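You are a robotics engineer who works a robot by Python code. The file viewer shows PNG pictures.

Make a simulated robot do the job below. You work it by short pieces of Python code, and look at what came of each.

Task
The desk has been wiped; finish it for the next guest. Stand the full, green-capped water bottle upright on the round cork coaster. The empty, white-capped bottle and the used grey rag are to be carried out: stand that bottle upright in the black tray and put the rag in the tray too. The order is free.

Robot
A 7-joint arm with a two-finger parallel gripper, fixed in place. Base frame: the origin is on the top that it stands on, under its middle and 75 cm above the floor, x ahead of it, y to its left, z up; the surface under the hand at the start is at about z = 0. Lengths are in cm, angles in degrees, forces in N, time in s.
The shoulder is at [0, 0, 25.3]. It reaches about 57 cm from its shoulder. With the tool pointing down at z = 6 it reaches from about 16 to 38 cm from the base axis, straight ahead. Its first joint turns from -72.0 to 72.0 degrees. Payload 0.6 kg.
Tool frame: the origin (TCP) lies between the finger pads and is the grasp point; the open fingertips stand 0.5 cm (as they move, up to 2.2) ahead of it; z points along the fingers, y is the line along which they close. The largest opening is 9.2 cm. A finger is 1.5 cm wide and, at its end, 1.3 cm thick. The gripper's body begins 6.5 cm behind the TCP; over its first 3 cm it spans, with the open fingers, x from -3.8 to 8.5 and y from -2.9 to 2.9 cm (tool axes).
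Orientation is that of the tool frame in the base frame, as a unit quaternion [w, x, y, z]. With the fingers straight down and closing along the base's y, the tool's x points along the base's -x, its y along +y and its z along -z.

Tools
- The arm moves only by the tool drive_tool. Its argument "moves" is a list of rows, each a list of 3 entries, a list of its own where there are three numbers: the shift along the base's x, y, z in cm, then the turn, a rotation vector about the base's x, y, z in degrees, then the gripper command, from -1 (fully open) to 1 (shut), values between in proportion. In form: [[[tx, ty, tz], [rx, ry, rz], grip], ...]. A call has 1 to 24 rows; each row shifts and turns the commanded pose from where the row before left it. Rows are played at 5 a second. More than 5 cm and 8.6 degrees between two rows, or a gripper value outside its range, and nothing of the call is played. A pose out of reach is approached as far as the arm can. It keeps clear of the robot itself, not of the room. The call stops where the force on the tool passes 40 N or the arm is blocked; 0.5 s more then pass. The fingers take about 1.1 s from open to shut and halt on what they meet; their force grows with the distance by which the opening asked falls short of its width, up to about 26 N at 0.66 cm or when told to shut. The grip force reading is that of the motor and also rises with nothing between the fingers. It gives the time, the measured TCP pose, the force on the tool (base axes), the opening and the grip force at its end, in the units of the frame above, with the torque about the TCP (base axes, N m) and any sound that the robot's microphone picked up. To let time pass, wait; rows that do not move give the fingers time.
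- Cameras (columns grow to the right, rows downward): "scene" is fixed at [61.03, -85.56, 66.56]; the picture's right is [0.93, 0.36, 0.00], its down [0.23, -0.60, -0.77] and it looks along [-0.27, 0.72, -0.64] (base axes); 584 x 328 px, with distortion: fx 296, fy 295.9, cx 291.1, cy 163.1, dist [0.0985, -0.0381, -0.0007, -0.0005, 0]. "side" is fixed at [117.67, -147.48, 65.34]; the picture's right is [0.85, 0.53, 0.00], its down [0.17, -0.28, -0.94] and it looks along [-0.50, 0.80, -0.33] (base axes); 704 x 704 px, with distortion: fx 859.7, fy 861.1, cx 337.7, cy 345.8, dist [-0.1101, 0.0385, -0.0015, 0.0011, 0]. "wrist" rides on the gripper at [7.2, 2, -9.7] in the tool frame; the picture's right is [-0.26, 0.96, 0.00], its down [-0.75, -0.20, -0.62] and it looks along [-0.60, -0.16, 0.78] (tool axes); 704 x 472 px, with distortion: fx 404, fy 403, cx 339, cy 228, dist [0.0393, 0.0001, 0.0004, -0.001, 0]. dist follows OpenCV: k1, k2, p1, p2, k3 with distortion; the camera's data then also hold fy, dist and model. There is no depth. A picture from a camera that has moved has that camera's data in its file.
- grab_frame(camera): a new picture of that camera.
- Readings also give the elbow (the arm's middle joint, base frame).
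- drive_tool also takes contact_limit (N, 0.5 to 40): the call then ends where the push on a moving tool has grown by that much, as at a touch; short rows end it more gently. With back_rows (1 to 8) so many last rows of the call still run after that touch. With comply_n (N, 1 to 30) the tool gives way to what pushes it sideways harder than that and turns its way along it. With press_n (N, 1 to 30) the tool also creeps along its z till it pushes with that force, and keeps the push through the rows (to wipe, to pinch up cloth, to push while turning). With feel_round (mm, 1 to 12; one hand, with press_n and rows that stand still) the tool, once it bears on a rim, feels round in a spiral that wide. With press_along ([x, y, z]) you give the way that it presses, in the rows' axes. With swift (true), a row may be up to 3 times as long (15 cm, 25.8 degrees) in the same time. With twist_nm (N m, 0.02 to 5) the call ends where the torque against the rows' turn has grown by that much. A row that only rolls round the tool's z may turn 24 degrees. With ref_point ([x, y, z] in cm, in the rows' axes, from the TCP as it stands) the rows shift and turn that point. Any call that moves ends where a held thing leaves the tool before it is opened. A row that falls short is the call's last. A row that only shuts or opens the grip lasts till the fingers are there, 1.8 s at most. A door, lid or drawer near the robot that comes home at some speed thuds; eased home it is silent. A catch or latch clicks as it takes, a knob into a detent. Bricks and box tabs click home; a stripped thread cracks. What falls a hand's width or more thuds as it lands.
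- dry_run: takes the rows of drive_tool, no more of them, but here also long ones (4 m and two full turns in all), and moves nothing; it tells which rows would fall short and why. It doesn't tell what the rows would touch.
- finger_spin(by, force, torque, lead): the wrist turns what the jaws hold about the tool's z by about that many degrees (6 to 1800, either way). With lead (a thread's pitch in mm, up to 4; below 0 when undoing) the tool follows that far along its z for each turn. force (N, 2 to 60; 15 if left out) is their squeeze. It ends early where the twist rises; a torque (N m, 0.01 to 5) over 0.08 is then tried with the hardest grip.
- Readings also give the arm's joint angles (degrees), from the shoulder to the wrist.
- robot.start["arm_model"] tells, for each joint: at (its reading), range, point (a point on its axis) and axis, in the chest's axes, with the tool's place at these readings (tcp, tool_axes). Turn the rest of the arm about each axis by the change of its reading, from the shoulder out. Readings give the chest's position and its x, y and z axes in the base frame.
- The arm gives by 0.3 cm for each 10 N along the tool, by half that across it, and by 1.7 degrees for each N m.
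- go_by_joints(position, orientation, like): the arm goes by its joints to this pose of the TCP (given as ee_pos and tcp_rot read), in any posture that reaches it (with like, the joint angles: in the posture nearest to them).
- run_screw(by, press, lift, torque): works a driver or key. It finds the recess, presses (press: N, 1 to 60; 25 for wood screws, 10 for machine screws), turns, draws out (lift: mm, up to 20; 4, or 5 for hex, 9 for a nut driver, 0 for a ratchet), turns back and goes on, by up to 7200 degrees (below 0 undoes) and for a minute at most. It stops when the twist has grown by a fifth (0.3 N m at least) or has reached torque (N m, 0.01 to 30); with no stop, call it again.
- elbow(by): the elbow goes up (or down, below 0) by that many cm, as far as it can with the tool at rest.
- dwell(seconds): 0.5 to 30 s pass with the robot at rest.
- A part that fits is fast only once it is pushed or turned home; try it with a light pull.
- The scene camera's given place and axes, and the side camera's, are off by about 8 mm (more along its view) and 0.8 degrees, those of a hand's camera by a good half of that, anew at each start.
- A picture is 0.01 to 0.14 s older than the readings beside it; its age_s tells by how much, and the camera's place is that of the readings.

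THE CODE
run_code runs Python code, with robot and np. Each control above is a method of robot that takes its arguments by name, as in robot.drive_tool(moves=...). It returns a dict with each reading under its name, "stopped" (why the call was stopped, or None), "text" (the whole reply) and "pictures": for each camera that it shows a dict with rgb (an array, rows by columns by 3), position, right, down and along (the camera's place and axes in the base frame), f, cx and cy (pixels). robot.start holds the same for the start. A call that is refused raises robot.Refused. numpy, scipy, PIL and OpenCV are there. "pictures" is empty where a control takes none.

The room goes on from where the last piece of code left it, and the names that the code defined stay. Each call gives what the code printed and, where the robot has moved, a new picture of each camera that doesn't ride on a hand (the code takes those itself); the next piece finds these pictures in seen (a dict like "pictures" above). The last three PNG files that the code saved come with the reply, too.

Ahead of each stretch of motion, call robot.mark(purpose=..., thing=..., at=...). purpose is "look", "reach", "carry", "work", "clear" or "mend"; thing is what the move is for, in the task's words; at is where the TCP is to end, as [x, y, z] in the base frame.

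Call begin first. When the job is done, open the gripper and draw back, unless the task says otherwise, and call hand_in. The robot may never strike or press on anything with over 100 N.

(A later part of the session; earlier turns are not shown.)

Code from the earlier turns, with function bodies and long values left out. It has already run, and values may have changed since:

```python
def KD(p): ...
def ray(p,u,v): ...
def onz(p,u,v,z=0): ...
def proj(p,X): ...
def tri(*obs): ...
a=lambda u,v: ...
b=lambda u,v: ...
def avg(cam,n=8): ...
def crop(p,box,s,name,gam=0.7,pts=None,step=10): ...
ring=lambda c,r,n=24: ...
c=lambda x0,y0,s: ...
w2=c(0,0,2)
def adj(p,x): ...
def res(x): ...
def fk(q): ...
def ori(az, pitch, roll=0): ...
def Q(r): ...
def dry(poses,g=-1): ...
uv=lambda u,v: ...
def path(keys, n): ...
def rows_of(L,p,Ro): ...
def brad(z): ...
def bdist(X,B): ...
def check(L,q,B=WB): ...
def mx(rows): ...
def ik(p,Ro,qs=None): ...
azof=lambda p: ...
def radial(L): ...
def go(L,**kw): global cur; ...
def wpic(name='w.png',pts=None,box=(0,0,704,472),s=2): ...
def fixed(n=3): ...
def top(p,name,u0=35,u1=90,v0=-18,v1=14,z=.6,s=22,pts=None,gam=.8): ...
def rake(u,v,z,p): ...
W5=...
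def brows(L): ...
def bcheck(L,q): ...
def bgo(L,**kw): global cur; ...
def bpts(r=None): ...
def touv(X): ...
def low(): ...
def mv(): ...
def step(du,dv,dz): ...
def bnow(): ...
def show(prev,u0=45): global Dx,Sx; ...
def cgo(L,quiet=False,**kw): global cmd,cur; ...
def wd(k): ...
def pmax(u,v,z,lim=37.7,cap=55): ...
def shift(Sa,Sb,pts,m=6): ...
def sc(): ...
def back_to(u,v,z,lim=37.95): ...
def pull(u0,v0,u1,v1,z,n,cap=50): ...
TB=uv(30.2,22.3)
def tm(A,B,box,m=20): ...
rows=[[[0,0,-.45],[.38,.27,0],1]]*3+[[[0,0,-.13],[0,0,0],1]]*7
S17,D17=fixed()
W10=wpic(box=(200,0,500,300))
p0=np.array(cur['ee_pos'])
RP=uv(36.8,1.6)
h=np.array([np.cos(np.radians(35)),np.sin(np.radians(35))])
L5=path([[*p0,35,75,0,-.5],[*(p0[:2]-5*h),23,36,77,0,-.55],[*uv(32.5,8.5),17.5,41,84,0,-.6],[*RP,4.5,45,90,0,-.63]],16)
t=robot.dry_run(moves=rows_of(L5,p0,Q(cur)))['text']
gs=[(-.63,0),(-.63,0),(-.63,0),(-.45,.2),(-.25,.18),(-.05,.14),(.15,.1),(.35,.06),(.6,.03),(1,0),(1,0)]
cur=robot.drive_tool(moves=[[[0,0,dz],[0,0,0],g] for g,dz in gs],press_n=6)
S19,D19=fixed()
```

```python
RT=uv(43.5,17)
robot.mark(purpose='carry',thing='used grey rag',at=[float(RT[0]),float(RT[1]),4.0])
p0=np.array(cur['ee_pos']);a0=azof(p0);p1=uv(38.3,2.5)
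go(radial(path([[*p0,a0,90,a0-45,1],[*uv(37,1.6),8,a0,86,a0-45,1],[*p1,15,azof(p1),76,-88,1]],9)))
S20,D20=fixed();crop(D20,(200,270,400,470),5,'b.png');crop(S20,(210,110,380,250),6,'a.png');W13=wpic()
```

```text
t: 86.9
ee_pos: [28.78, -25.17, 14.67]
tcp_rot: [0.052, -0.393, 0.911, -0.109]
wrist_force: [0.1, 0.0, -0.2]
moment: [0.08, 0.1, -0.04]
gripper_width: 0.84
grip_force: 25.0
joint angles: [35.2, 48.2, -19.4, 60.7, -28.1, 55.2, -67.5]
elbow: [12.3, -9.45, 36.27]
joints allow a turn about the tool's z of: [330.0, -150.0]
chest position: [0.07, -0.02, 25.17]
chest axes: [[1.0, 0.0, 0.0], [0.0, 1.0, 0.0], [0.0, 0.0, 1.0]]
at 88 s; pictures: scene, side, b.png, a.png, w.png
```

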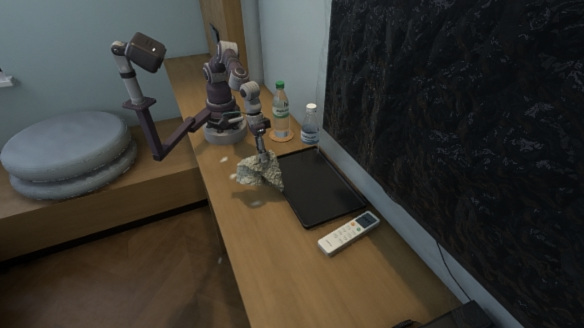

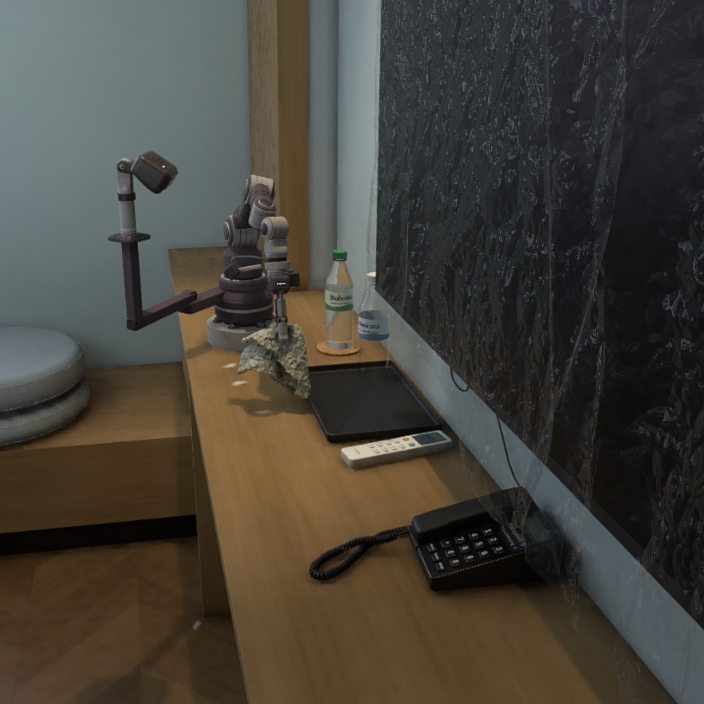

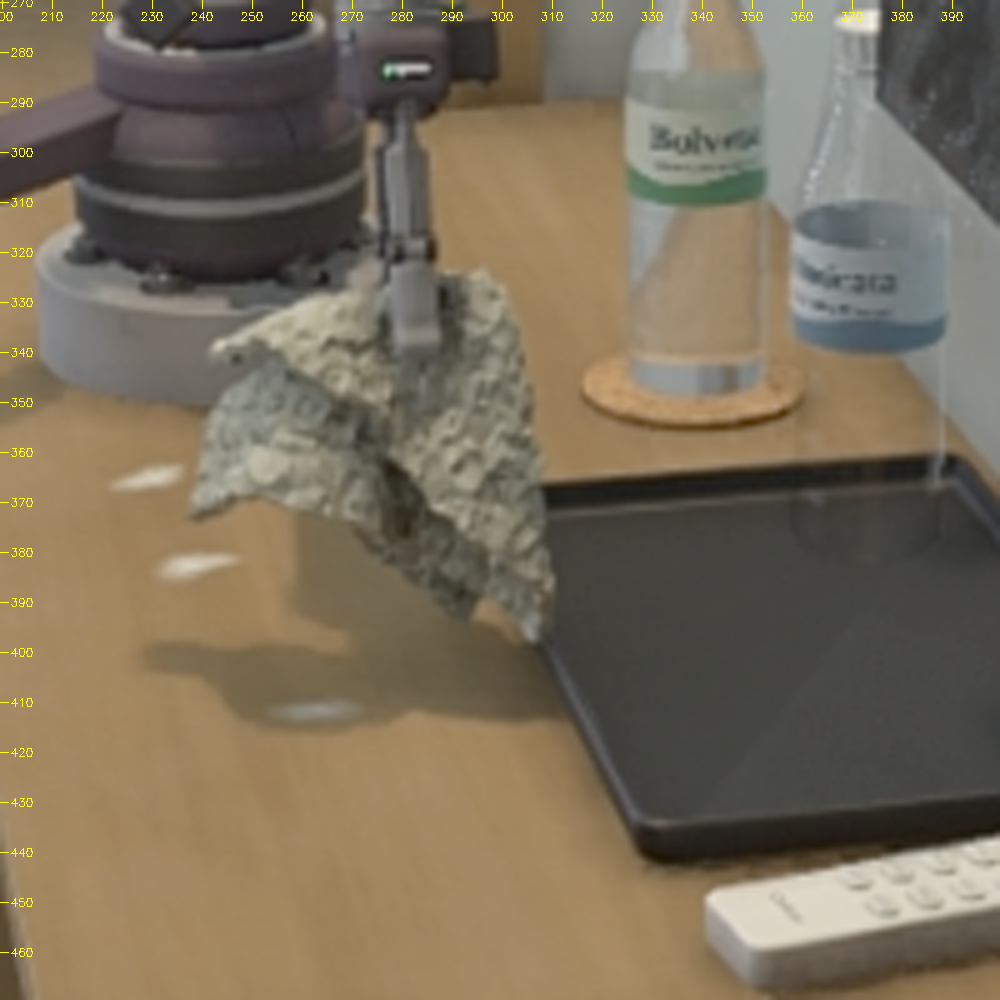

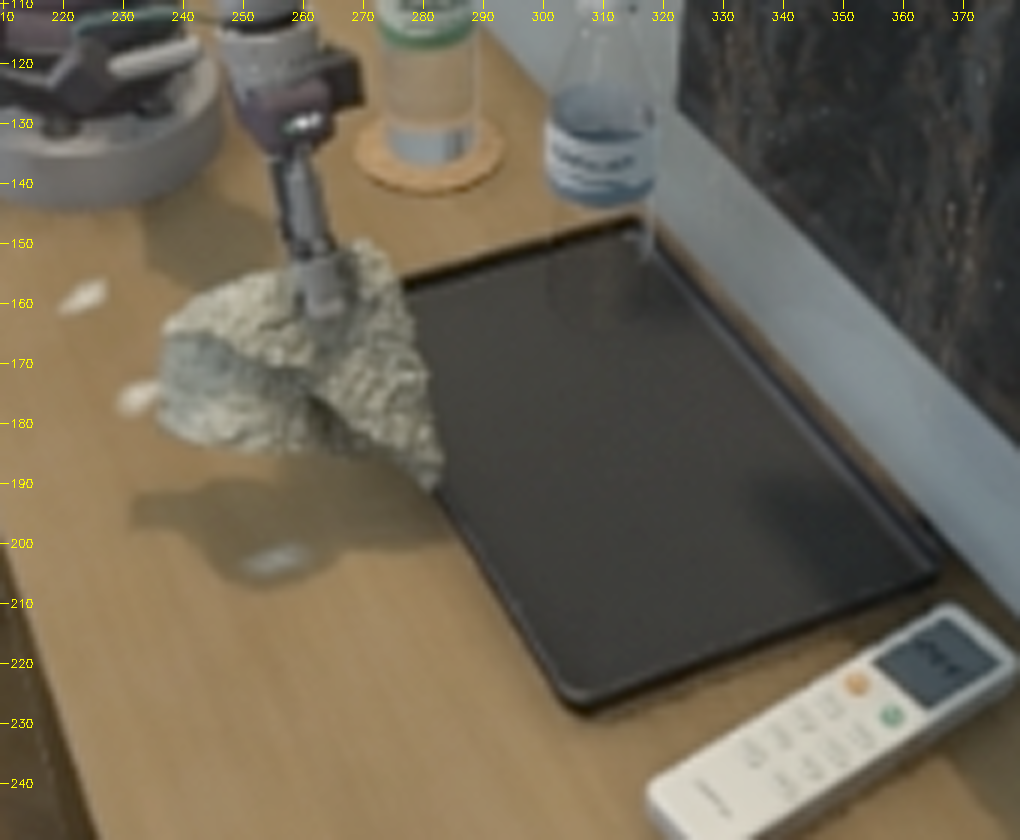

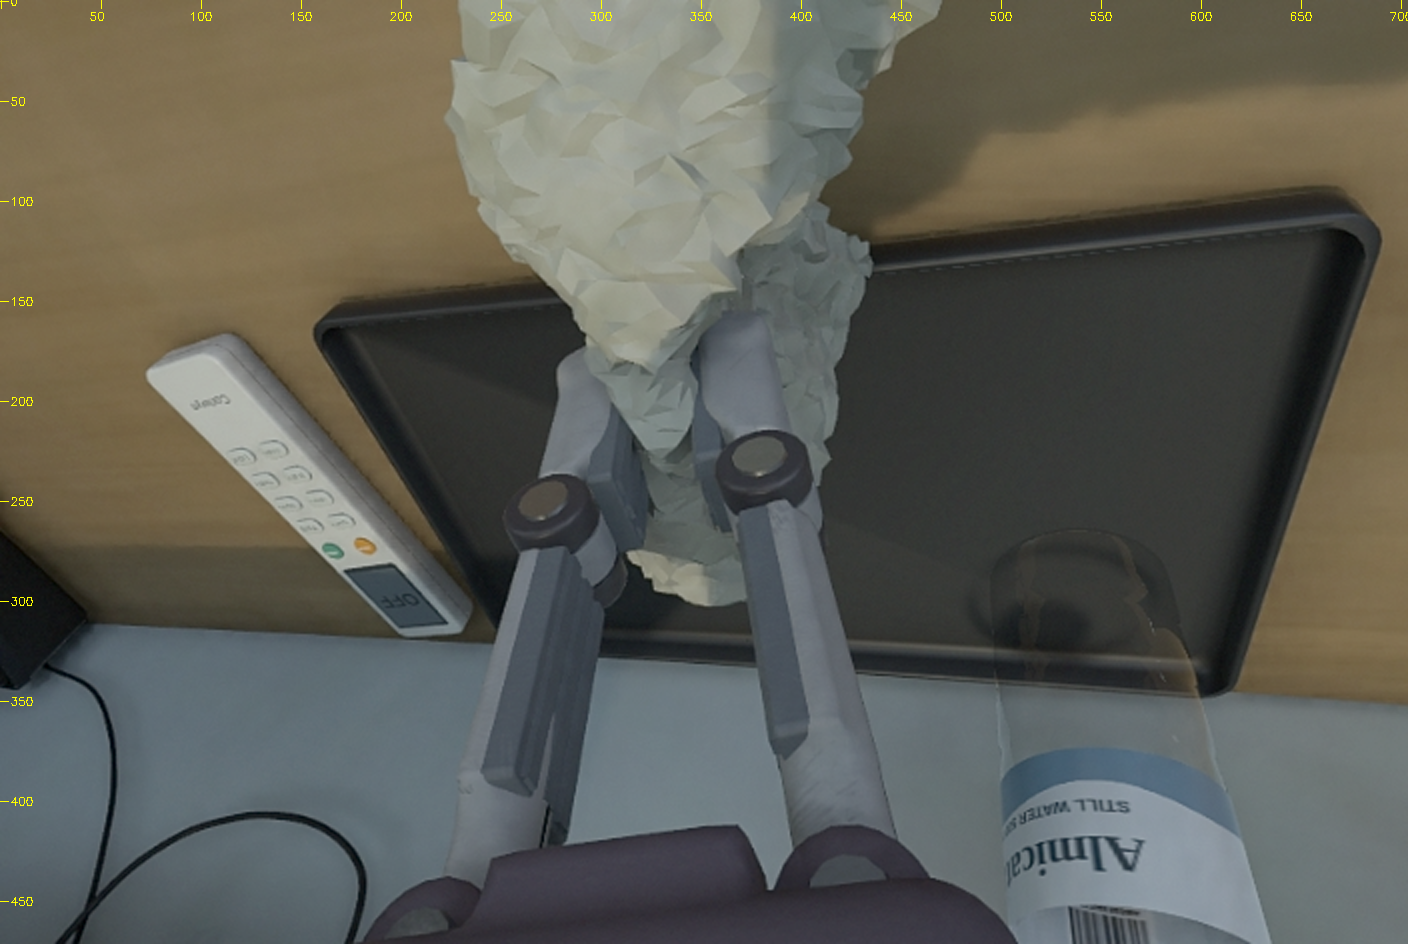

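```python
dd=c(200,270,5);ss=c(210,110,6)
for n,o in dict(far=[(D20,*dd(535,640)),(S20,*ss(428,490))],near=[(D20,*dd(468,615)),(W13,*w2(868,255))],left=[(D20,*dd(192,515)),(S20,*ss(160,425))],topc=[(D20,*dd(212,348)),(S20,*ss(165,328))]).items():
    X,e=tri(*o);print(n,touv(X),np.round(e,2))
def hand_pts(g=1):
    P_=[[x,y,z] for x in(-4.2,-1,2.5) for y in(-2.9,0,2.9) for z in(-6.5,-8.5,-10.5)]
    for z in(-12,-14,-16,-18.4,-20.5): P_+=list(ring([0,0,z],3.1,10))
    w=(1-g)*2.3+1.6
    P_+=[[x,s*w,z] for x in(-1,1) for s in(-1,1) for z in(2,-2.5)]
    P_+=[[7.8+a,1.8+b_,-11+c_] for a in(-1.5,1.5) for b_ in(-1.5,1.5) for c_ in(-1.5,1.5)]
    return np.array(P_)
def clear(L,q):
    for k in L:
        Ro=ori(*k[3:6]);q,e=ik(k[:3],Ro,q);ps=fk(q)[2];H=k[:3]+Ro.apply(hand_pts(k[6]))
        tv=min(np.linalg.norm(np.maximum(np.array([44,18.8,22.6])-touv(x),0)) for x in H)
        fa=min(bdist(ps[3]+(ps[5]-ps[3])*f,TB) for f in np.linspace(0,1,8))-3.3
        print(touv(k).round(1),k[3:].round(1),q.round(),round(e,2),'bottle',round(min(bdist(x,TB) for x in H),1),round(fa,1),'tv',round(tv,1),'minz',H[:,2].min().round(1))
    return q
def tnow(g=1):
    Rb=Q(cur);z=Rb.apply([0,0,1]);az=azof(z);p=np.degrees(np.arcsin(-z[2]))
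    ro=np.degrees((ori(az,p,0).inv()*Rb).as_rotvec()[2]);return np.r_[cur['ee_pos'],az,p,ro,g]
L6=path([tnow(),[*uv(40.5,10),15.3,-28,66,-84,1],[*uv(42,16.5),14,-20,58,-80,1],[*uv(44,18),11,-17,54,-78,1]],12)
q=clear(L6,np.array(cur['joint angles']));print()
L7=path([L6[-1],[*uv(41.5,18),4.3,-10,54,-72,1]],6);clear(L7,q)
print(robot.dry_run(moves=rows_of(np.vstack([L6,L7]),cur['ee_pos'],Q(cur)))['text'])
```

```text
far [42.82  6.22  2.35] [0.03 0.03]
near [36.62  5.68  1.44] [1. 1.]
left [36.05 -5.54  5.74] [0.05 0.05]
topc [37.32 -4.7  12.76] [0.01 0.01]
[38.3  3.  14.8] [-40.3  75.5 -87.6   1. ] [ 34.  48. -20.  61. -28.  54. -68.] 0.0 bottle 13.9 18.3 tv 12.6 minz 12.4
[38.7  4.1 15. ] [-38.   73.9 -87.1   1. ] [ 33.  48. -20.  61. -28.  53. -68.] 0.0 bottle 13.1 17.6 tv 11.5 minz 12.6
[39.2  5.7 15.2] [-35.   71.7 -86.3   1. ] [ 30.  48. -20.  61. -27.  51. -69.] 0.0 bottle 11.9 16.5 tv 10.1 minz 12.8
[39.7  7.4 15.3] [-32.1  69.5 -85.4   1. ] [ 28.  49. -20.  61. -27.  48. -69.] 0.0 bottle 10.7 15.4 tv 8.6 minz 12.8
[40.2  9.1 15.3] [-29.4  67.2 -84.5   1. ] [ 26.  49. -20.  60. -26.  46. -69.] 0.0 bottle 9.4 14.3 tv 7.2 minz 12.8
[40.7 10.9 15.3] [-26.8  64.9 -83.5   1. ] [ 24.  50. -19.  59. -25.  44. -69.] 0.0 bottle 8.1 13.1 tv 5.9 minz 12.7
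[40.9 13.  15. ] [-24.3  62.6 -82.4   1. ] [ 22.  51. -19.  59. -23.  41. -68.] 0.0 bottle 6.4 11.6 tv 4.9 minz 12.5
[41.3 15.  14.6] [-22.1  60.3 -81.2   1. ] [ 20.  53. -19.  58. -22.  38. -68.] 0.0 bottle 5.0 10.0 tv 4.4 minz 12.0
[42.  16.5 14. ] [-20.1  58.1 -80.    1. ] [ 19.  56. -17.  54. -21.  36. -67.] 0.0 bottle 4.1 8.7 tv 4.0 minz 11.4
[42.9 17.4 12.8] [-18.4  56.  -79.    1. ] [ 20.  61. -16.  50. -21.  33. -67.] 0.0 bottle 4.1 7.6 tv 3.8 minz 10.2
[43.7 17.9 11.5] [-17.4  54.5 -78.3   1. ] [ 21.  66. -15.  45. -20.  31. -67.] 0.01 bottle 4.1 6.7 tv 4.0 minz 8.9
[44. 18. 11.] [-17.  54. -78.   1.] [ 22.  68. -15.  43. -20.  31. -68.] 0.0 bottle 4.0 6.5 tv 4.1 minz 8.3

[43.7 18.  10.3] [-16.3  54.  -77.4   1. ] [ 21.  68. -15.  45. -20.  29. -68.] 0.0 bottle 3.7 6.2 tv 4.7 minz 7.7
[43.2 18.   9. ] [-14.9  54.  -76.2   1. ] [ 21.  68. -15.  49. -20.  25. -68.] 0.0 bottle 3.1 5.8 tv 5.8 minz 6.3
[42.7 18.   7.6] [-13.5  54.  -75.    1. ] [ 21.  69. -15.  53. -21.  21. -69.] 0.01 bottle 2.5 5.7 tv 6.9 minz 5.0
[42.2 18.   6.3] [-12.1  54.  -73.8   1. ] [ 20.  70. -15.  55. -21.  18. -70.] 0.0 bottle 2.1 5.7 tv 8.0 minz 3.6
[41.8 18.   5. ] [-10.7  54.  -72.6   1. ] [ 21.  71. -15.  57. -21.  15. -70.] 0.0 bottle 1.9 5.6 tv 9.2 minz 2.3
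[41.5 18.   4.3] [-10.  54. -72.   1.] [ 21.  72. -15.  58. -21.  13. -71.] 0.0 bottle 1.9 5.5 tv 9.7 minz 1.6
every row is in reach
at 88 s; pictures: scene, side
```

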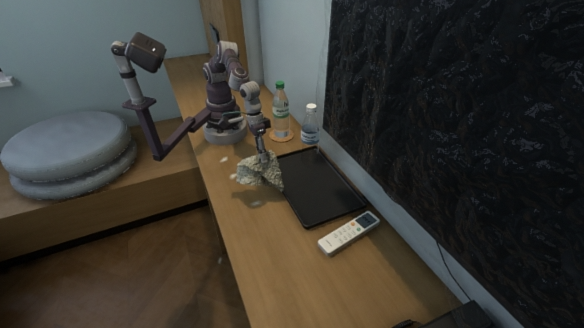

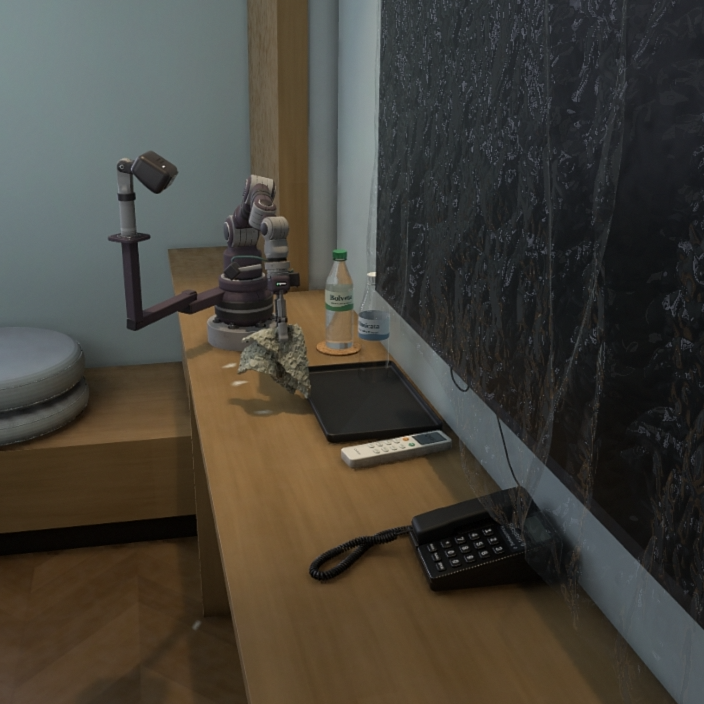

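```python
L6=path([tnow(),[*uv(39.3,5),16.6,-36,70,-88,1],[*uv(41,12.5),16,-27,61,-86,1],[*uv(42.6,16),14,-24,57,-85,1],[*uv(44.5,17),10.5,-23,53,-85,1]],12)
q=clear(L6,np.array(cur['joint angles']));print()
L7=path([L6[-1],[*uv(41.7,16.8),4.3,-21,53,-85,1]],6);clear(L7,q)
t=robot.dry_run(moves=rows_of(np.vstack([L6,L7]),cur['ee_pos'],Q(cur)))['text'];print(t)
robot.mark(purpose='carry',thing='used grey rag',at=[float(v) for v in L7[-1][:3]])
if t.startswith('every'):
    go(L6)
    S21,D21=fixed();crop(D21,(270,260,470,460),5,'b.png');crop(S21,(240,100,390,240),7,'a.png');W14=wpic()
```

```text
[38.3  2.8 15. ] [-40.5  75.3 -87.9   1. ] [ 34.  48. -20.  62. -28.  54. -68.] 0.0 bottle 14.1 18.5 tv 12.7 minz 12.7
[38.7  3.5 15.9] [-38.8  73.2 -88.    1. ] [ 33.  46. -21.  62. -28.  53. -69.] 0.0 bottle 13.8 18.4 tv 12.1 minz 13.5
[39.2  4.7 16.6] [-36.5  70.5 -88.    1. ] [ 31.  45. -21.  62. -28.  51. -70.] 0.0 bottle 12.9 17.9 tv 11.0 minz 14.1
[39.7  6.3 16.6] [-34.   68.  -87.8   1. ] [ 28.  45. -22.  64. -27.  47. -71.] 0.01 bottle 11.7 16.8 tv 9.6 minz 14.1
[40.   8.3 16.5] [-31.6  65.6 -87.3   1. ] [ 25.  46. -22.  64. -26.  44. -71.] 0.0 bottle 10.1 15.3 tv 8.1 minz 14.0
[40.4 10.4 16.3] [-29.2  63.4 -86.7   1. ] [ 22.  46. -22.  64. -24.  41. -71.] 0.0 bottle 8.4 13.8 tv 6.6 minz 13.7
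[40.9 12.3 16. ] [-27.2  61.2 -86.    1. ] [ 20.  48. -22.  62. -23.  39. -70.] 0.0 bottle 6.9 12.3 tv 5.4 minz 13.5
[41.7 14.3 15.3] [-25.4  59.1 -85.4   1. ] [ 19.  52. -20.  59. -22.  37. -69.] 0.0 bottle 5.5 10.6 tv 4.3 minz 12.8
[42.5 15.9 14.1] [-24.1  57.1 -85.    1. ] [ 18.  57. -19.  54. -20.  35. -69.] 0.0 bottle 4.5 8.7 tv 3.8 minz 11.5
[43.5 16.7 12.5] [-23.4  55.1 -85.    1. ] [ 19.  62. -19.  50. -19.  31. -69.] 0.0 bottle 4.4 7.2 tv 4.1 minz 9.9
[44.2 17.  11.1] [-23.   53.6 -85.    1. ] [ 19.  66. -18.  47. -18.  29. -69.] 0.0 bottle 4.2 6.4 tv 4.4 minz 8.5
[44.5 17.  10.5] [-23.  53. -85.   1.] [ 20.  68. -18.  46. -18.  28. -69.] 0.0 bottle 4.2 6.2 tv 4.7 minz 7.9

[44.2 17.   9.9] [-22.8  53.  -85.    1. ] [ 19.  67. -19.  49. -17.  25. -70.] 0.01 bottle 3.8 5.9 tv 5.2 minz 7.3
[43.7 16.9  8.6] [-22.4  53.  -85.    1. ] [ 18.  67. -19.  53. -17.  21. -70.] 0.01 bottle 3.2 5.5 tv 6.3 minz 6.0
[43.1 16.9  7.4] [-22.  53. -85.   1.] [ 17.  68. -20.  57. -17.  17. -71.] 0.01 bottle 2.6 5.2 tv 7.5 minz 4.8
[42.5 16.9  6.2] [-21.6  53.  -85.    1. ] [ 16.  68. -20.  60. -16.  13. -71.] 0.0 bottle 2.3 5.2 tv 8.6 minz 3.6
[42.  16.8  4.9] [-21.2  53.  -85.    1. ] [ 15.  69. -20.  63. -16.  10. -72.] 0.0 bottle 2.1 5.0 tv 9.8 minz 2.3
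[41.7 16.8  4.3] [-21.  53. -85.   1.] [ 15.  70. -20.  64. -16.   8. -72.] 0.0 bottle 2.0 4.8 tv 10.4 minz 1.7
every row is in reach
t: 91.4
ee_pos: [43.56, -19.45, 10.54]
tcp_rot: [0.189, -0.489, 0.811, -0.259]
wrist_force: [1.0, 0.4, -0.4]
moment: [0.07, 0.07, -0.03]
gripper_width: 0.84
grip_force: 24.7
joint angles: [19.7, 67.4, -18.4, 46.5, -18.0, 27.1, -69.3]
elbow: [17.01, -6.95, 30.7]
joints allow a turn about the tool's z of: [320.0, -150.0]
chest position: [0.07, -0.02, 25.17]
chest axes: [[1.0, 0.0, 0.0], [0.0, 1.0, 0.0], [0.0, 0.0, 1.0]]
at 92 s; pictures: scene, side, b.png, a.png, w.png
```

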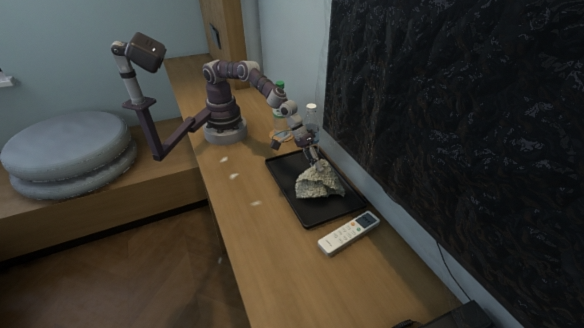

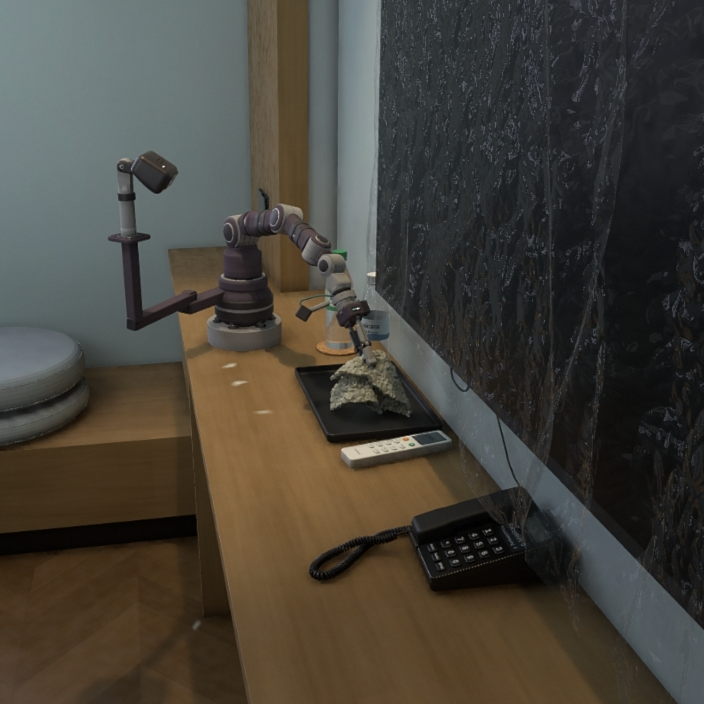

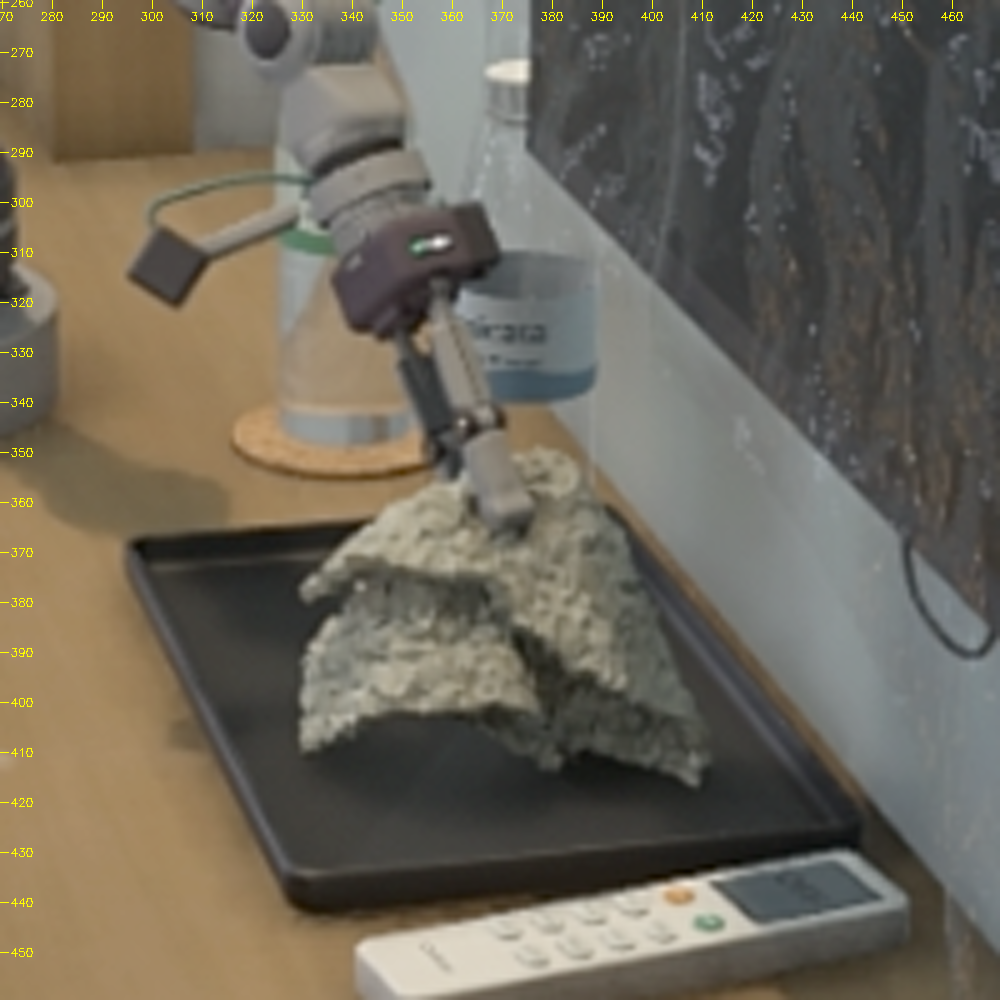

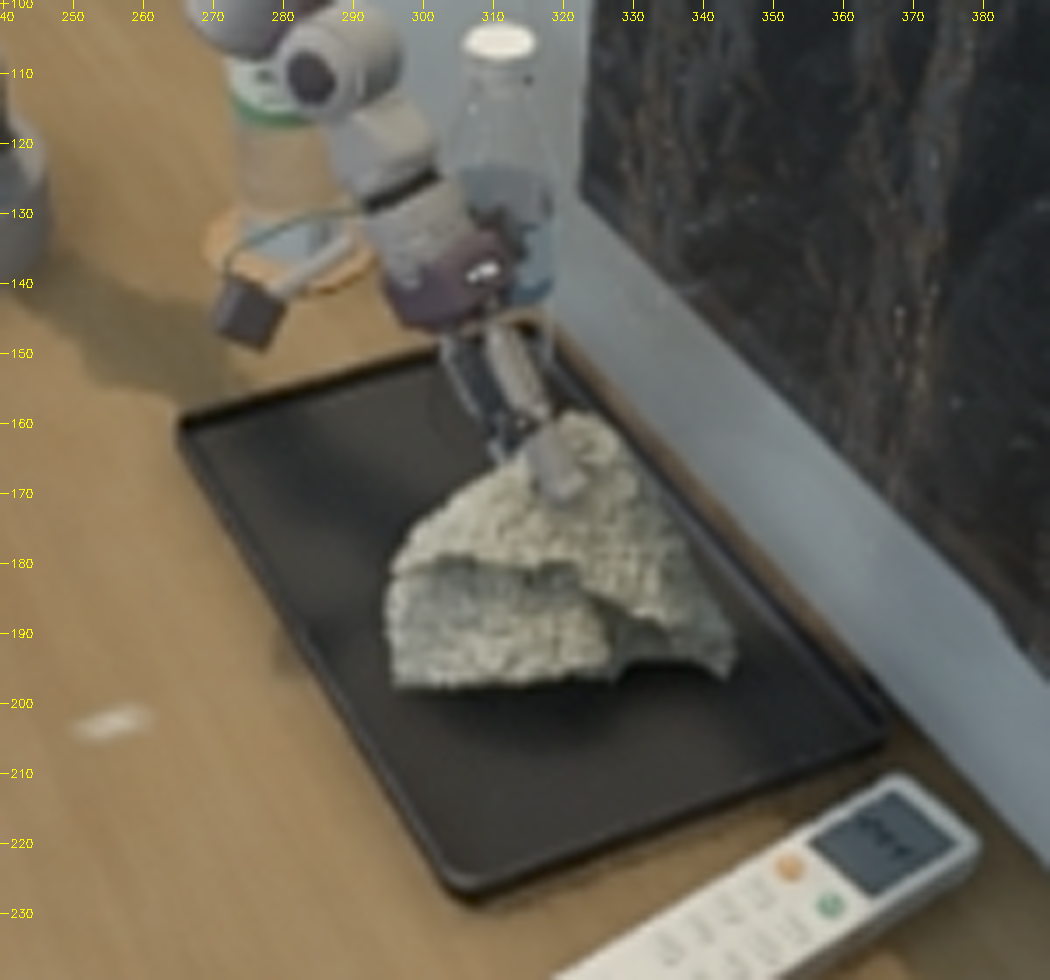

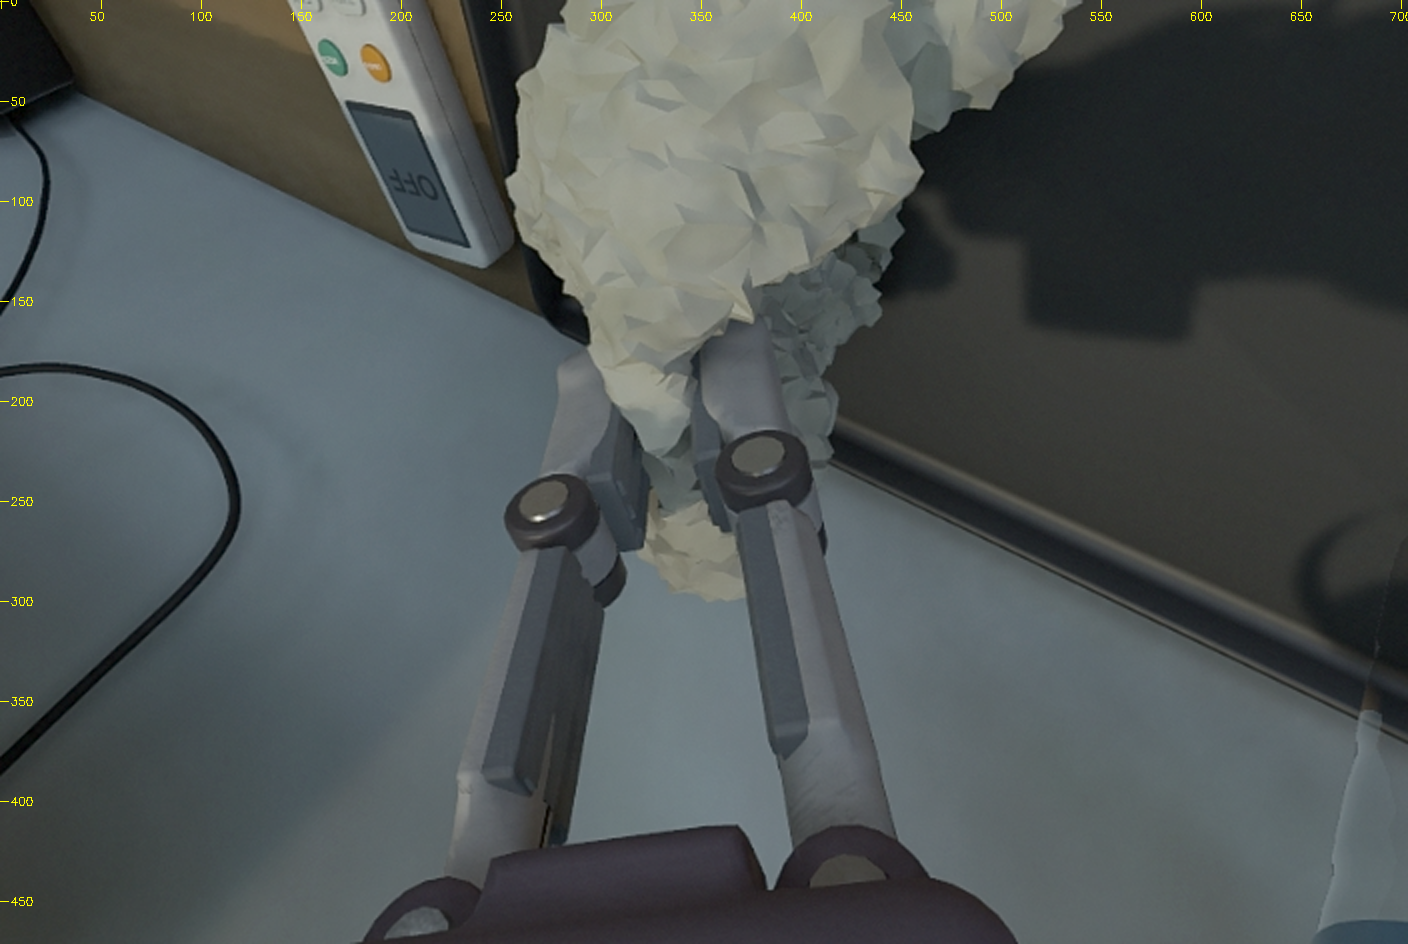

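```python
dd=c(270,260,5);ss=c(240,100,7)
for n,o in dict(far=[(D21,*dd(697,783)),(S21,*ss(727,677))],near=[(D21,*dd(548,770)),(S21,*ss(612,682))],left=[(D21,*dd(303,750)),(S21,*ss(397,685))],topc=[(D21,*dd(303,592)),(S21,*ss(392,578))]).items():
    X,e=tri(*o);print(n,touv(X),np.round(e,2))
go(L7)
S22,D22=fixed();crop(D22,(270,260,470,460),5,'b.png');crop(S22,(240,100,390,240),7,'a.png');W15=wpic()
```

```text
far [51.25 23.47  0.57] [0.02 0.02]
near [49.84 18.36  1.04] [0.09 0.09]
left [45.89 10.01  0.87] [0.05 0.05]
topc [45.42 10.06  6.88] [0.12 0.12]
t: 93.6
ee_pos: [41.34, -17.67, 4.27]
tcp_rot: [0.188, -0.505, 0.804, -0.252]
wrist_force: [0.3, -0.4, 0.3]
moment: [0.09, 0.02, -0.04]
gripper_width: 0.84
grip_force: 24.8
joint angles: [15.3, 69.8, -20.3, 63.6, -16.2, 8.9, -72.2]
elbow: [17.57, -5.79, 29.91]
joints allow a turn about the tool's z of: [360.0, -200.0]
chest position: [0.07, -0.02, 25.17]
chest axes: [[1.0, 0.0, 0.0], [0.0, 1.0, 0.0], [0.0, 0.0, 1.0]]
at 94 s; pictures: scene, side, b.png, a.png, w.png
```

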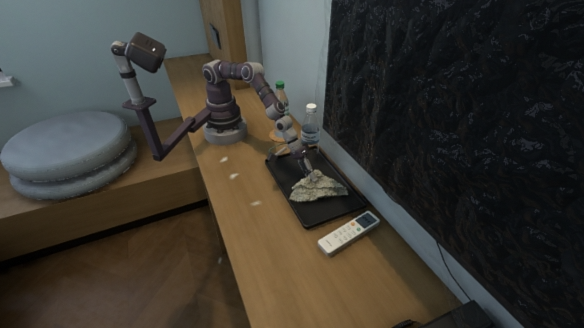

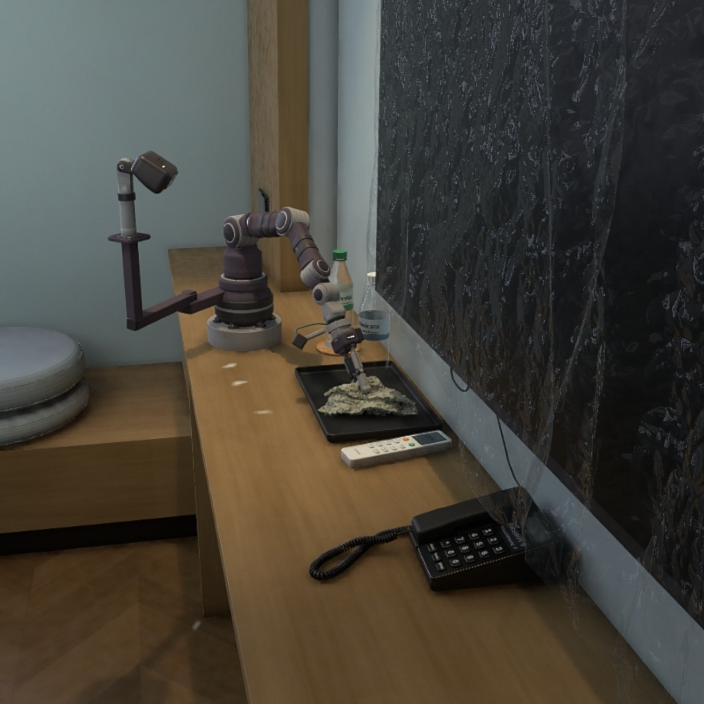

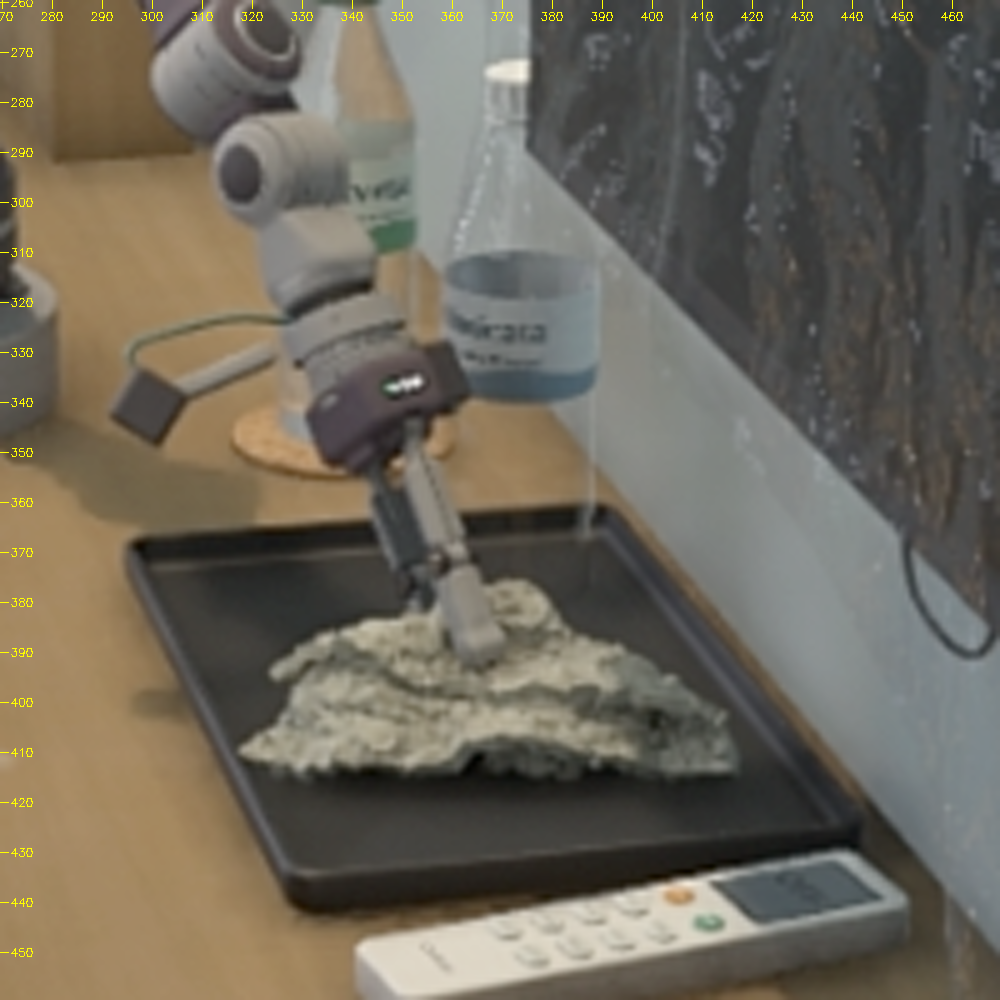

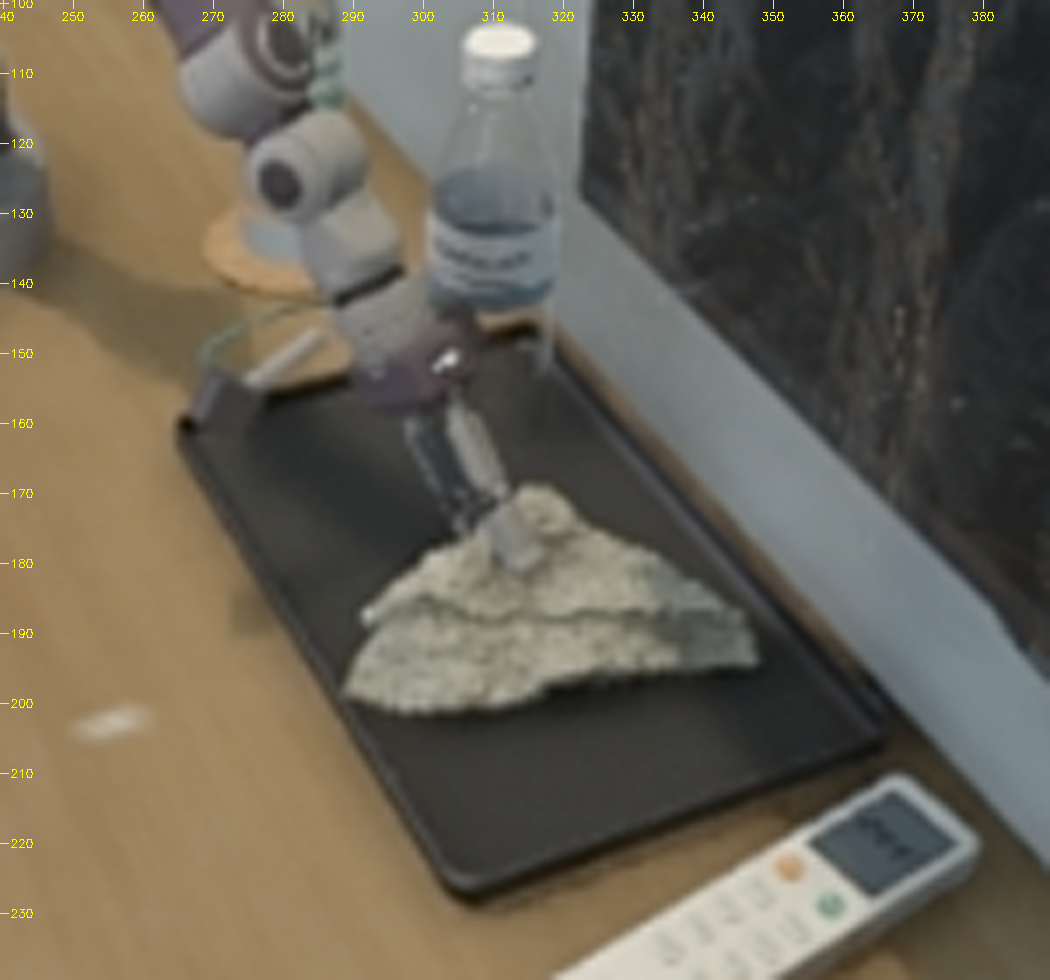

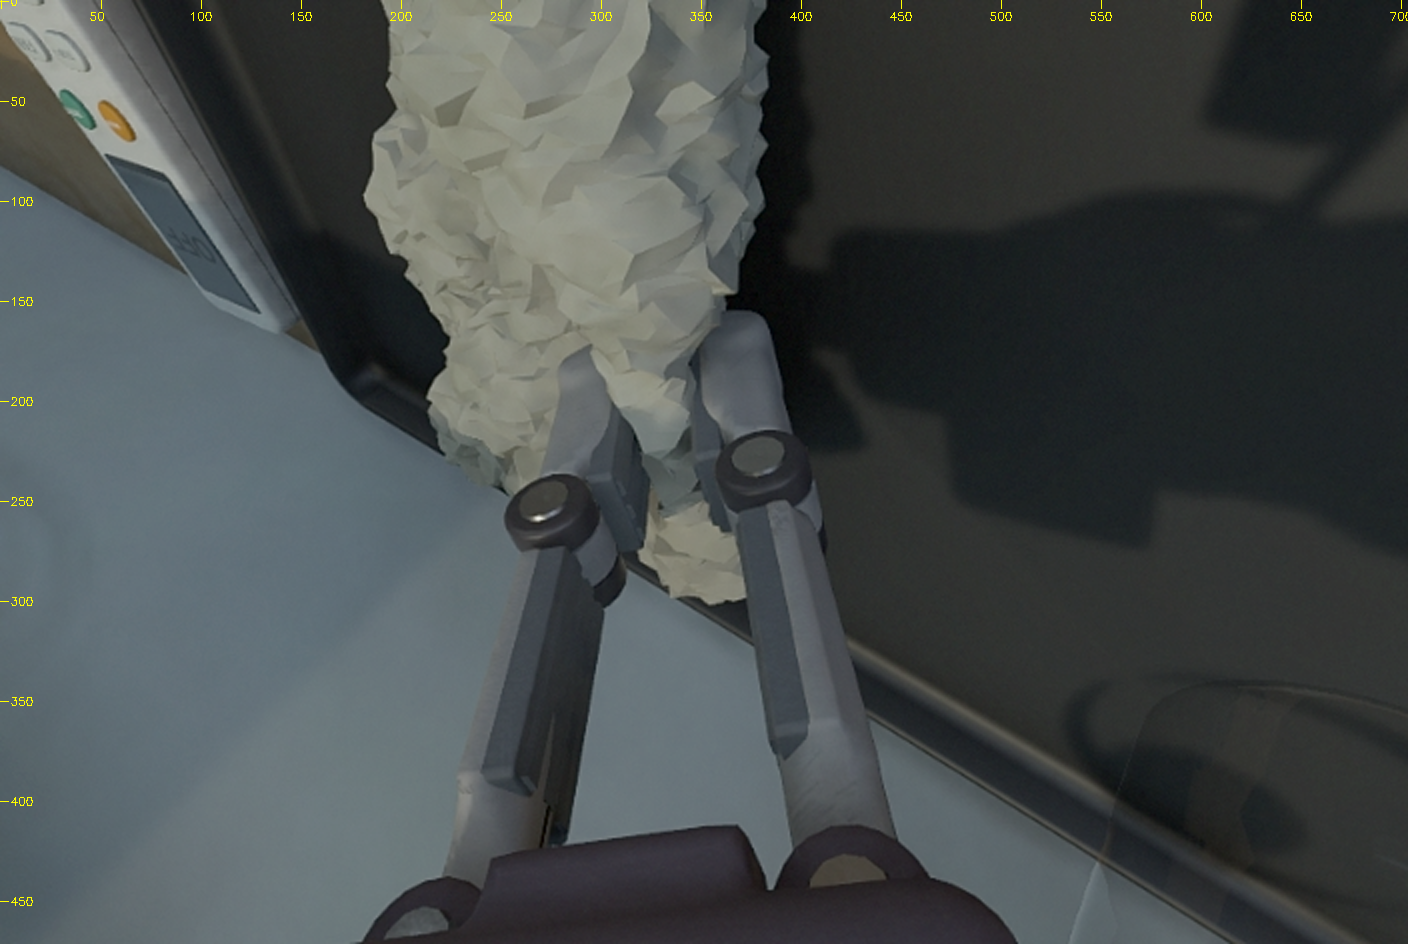

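```python
k=tnow();k[:2]+=uv(.5,.8);k[2]-=.1
ko=k.copy();ko[6]=-.1
zt=ori(*k[3:6]).apply([0,0,1])
kb=ko.copy();kb[:3]-=4.5*zt;kb[:2]+=uv(0,-.6);kb[6]=-.3
pe=uv(30,3)
L8=path([ko,kb,[*uv(35,10),15,-28,58,-86,-.8],[*pe,24,azof(pe),65,-88,-1]],14)
q=clear([k,ko],np.array(cur['joint angles']));clear(L8,q)
t=robot.dry_run(moves=rows_of(np.vstack([k,ko,L8]),cur['ee_pos'],Q(cur)))['text'];print(t)
rows=rows_of([k],cur['ee_pos'],Q(cur));rows=[[[v/2 for v in rows[0][0]],[0,0,0],1]]*2
cur=robot.drive_tool(moves=rows)
robot.mark(purpose='clear',thing='used grey rag',at=[float(v) for v in L8[-1][:3]])
cur=robot.drive_tool(moves=[[[0,0,0],[0,0,0],-.1]]);print(cur['text'])
W16=wpic()
```

```text
[42.2 17.5  4.2] [-21.1  53.4 -85.4   1. ] [ 15.  72. -20.  58. -15.  12. -71.] 0.0 bottle 1.6 4.1 tv 9.7 minz 1.6
[42.2 17.5  4.2] [-21.1  53.4 -85.4  -0.1] [ 15.  72. -20.  58. -15.  12. -71.] 0.0 bottle 1.6 4.1 tv 9.7 minz 0.1
[41.9 17.4  4.6] [-21.1  53.4 -85.4  -0.1] [ 15.  70. -20.  61. -16.  11. -71.] 0.0 bottle 1.6 4.4 tv 9.8 minz 0.5
[41.  16.8  5.9] [-21.1  53.4 -85.4  -0.2] [ 13.  65. -21.  69. -16.   9. -73.] 0.0 bottle 1.8 5.0 tv 9.8 minz 1.7
[39.9 15.9  7.7] [-21.1  53.4 -85.4  -0.3] [ 12.  58. -23.  79. -17.   7. -75.] 0.0 bottle 2.1 6.0 tv 9.9 minz 3.3
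[38.7 14.7  9.4] [-21.7  53.7 -85.4  -0.4] [ 11.  51. -24.  87. -18.   6. -76.] 0.0 bottle 2.8 7.5 tv 9.2 minz 4.9
[37.6 13.3 11.1] [-23.2  54.7 -85.6  -0.5] [ 10.  44. -26.  93. -19.   8. -78.] 0.0 bottle 4.0 9.2 tv 8.5 minz 6.4
[36.5 11.9 12.7] [-25.2  56.1 -85.7  -0.7] [ 10.  38. -28.  98. -18.  11. -78.] 0.0 bottle 5.6 11.0 tv 8.5 minz 8.0
[35.4 10.5 14.3] [-27.2  57.5 -85.9  -0.8] [  9.  32. -30. 102. -18.  15. -79.] 0.0 bottle 7.2 12.9 tv 9.1 minz 9.6
[34.4  9.2 16. ] [-29.1  58.7 -86.1  -0.8] [  8.  27. -32. 104. -17.  19. -80.] 0.0 bottle 8.3 14.8 tv 9.9 minz 11.2
[33.4  7.9 17.7] [-31.   59.9 -86.4  -0.9] [  7.  21. -33. 106. -15.  25. -81.] 0.0 bottle 9.7 16.8 tv 10.7 minz 13.0
[32.4  6.6 19.4] [-33.1  61.2 -86.8  -0.9] [  6.  16. -35. 107. -13.  30. -82.] 0.0 bottle 11.4 18.9 tv 11.8 minz 14.7
[31.5  5.3 21.1] [-35.3  62.6 -87.2  -1. ] [  5.  12. -37. 106. -11.  36. -83.] 0.0 bottle 13.2 20.9 tv 13.3 minz 16.4
[30.7  4.1 22.6] [-37.3  63.8 -87.6  -1. ] [  5.   8. -38. 105.  -9.  42. -84.] 0.0 bottle 14.9 22.7 tv 14.8 minz 18.0
[30.2  3.3 23.6] [-38.8  64.7 -87.9  -1. ] [  4.   6. -38. 104.  -7.  46. -85.] 0.0 bottle 16.1 24.0 tv 15.9 minz 19.2
[30.  3. 24.] [-39.3  65.  -88.   -1. ] [  4.   5. -38. 103.  -6.  48. -85.] 0.0 bottle 16.5 24.5 tv 16.3 minz 19.6
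every row is in reach
t: 95.9
ee_pos: [42.2, -17.54, 4.39]
tcp_rot: [0.187, -0.504, 0.805, -0.25]
wrist_force: [-0.9, 0.1, -0.1]
mean force: [0.0, 0.14, -0.18]
moment: [0.03, 0.01, -0.02]
gripper_width: 4.99
grip_force: 0.0
joint angles: [15.4, 72.2, -19.5, 58.0, -15.4, 12.4, -70.8]
elbow: [18.01, -5.72, 29.2]
joints allow a turn about the tool's z of: [360.0, -200.0]
chest position: [0.07, -0.02, 25.17]
chest axes: [[1.0, 0.0, 0.0], [0.0, 1.0, 0.0], [0.0, 0.0, 1.0]]
at 96 s; pictures: scene, side, w.png
```

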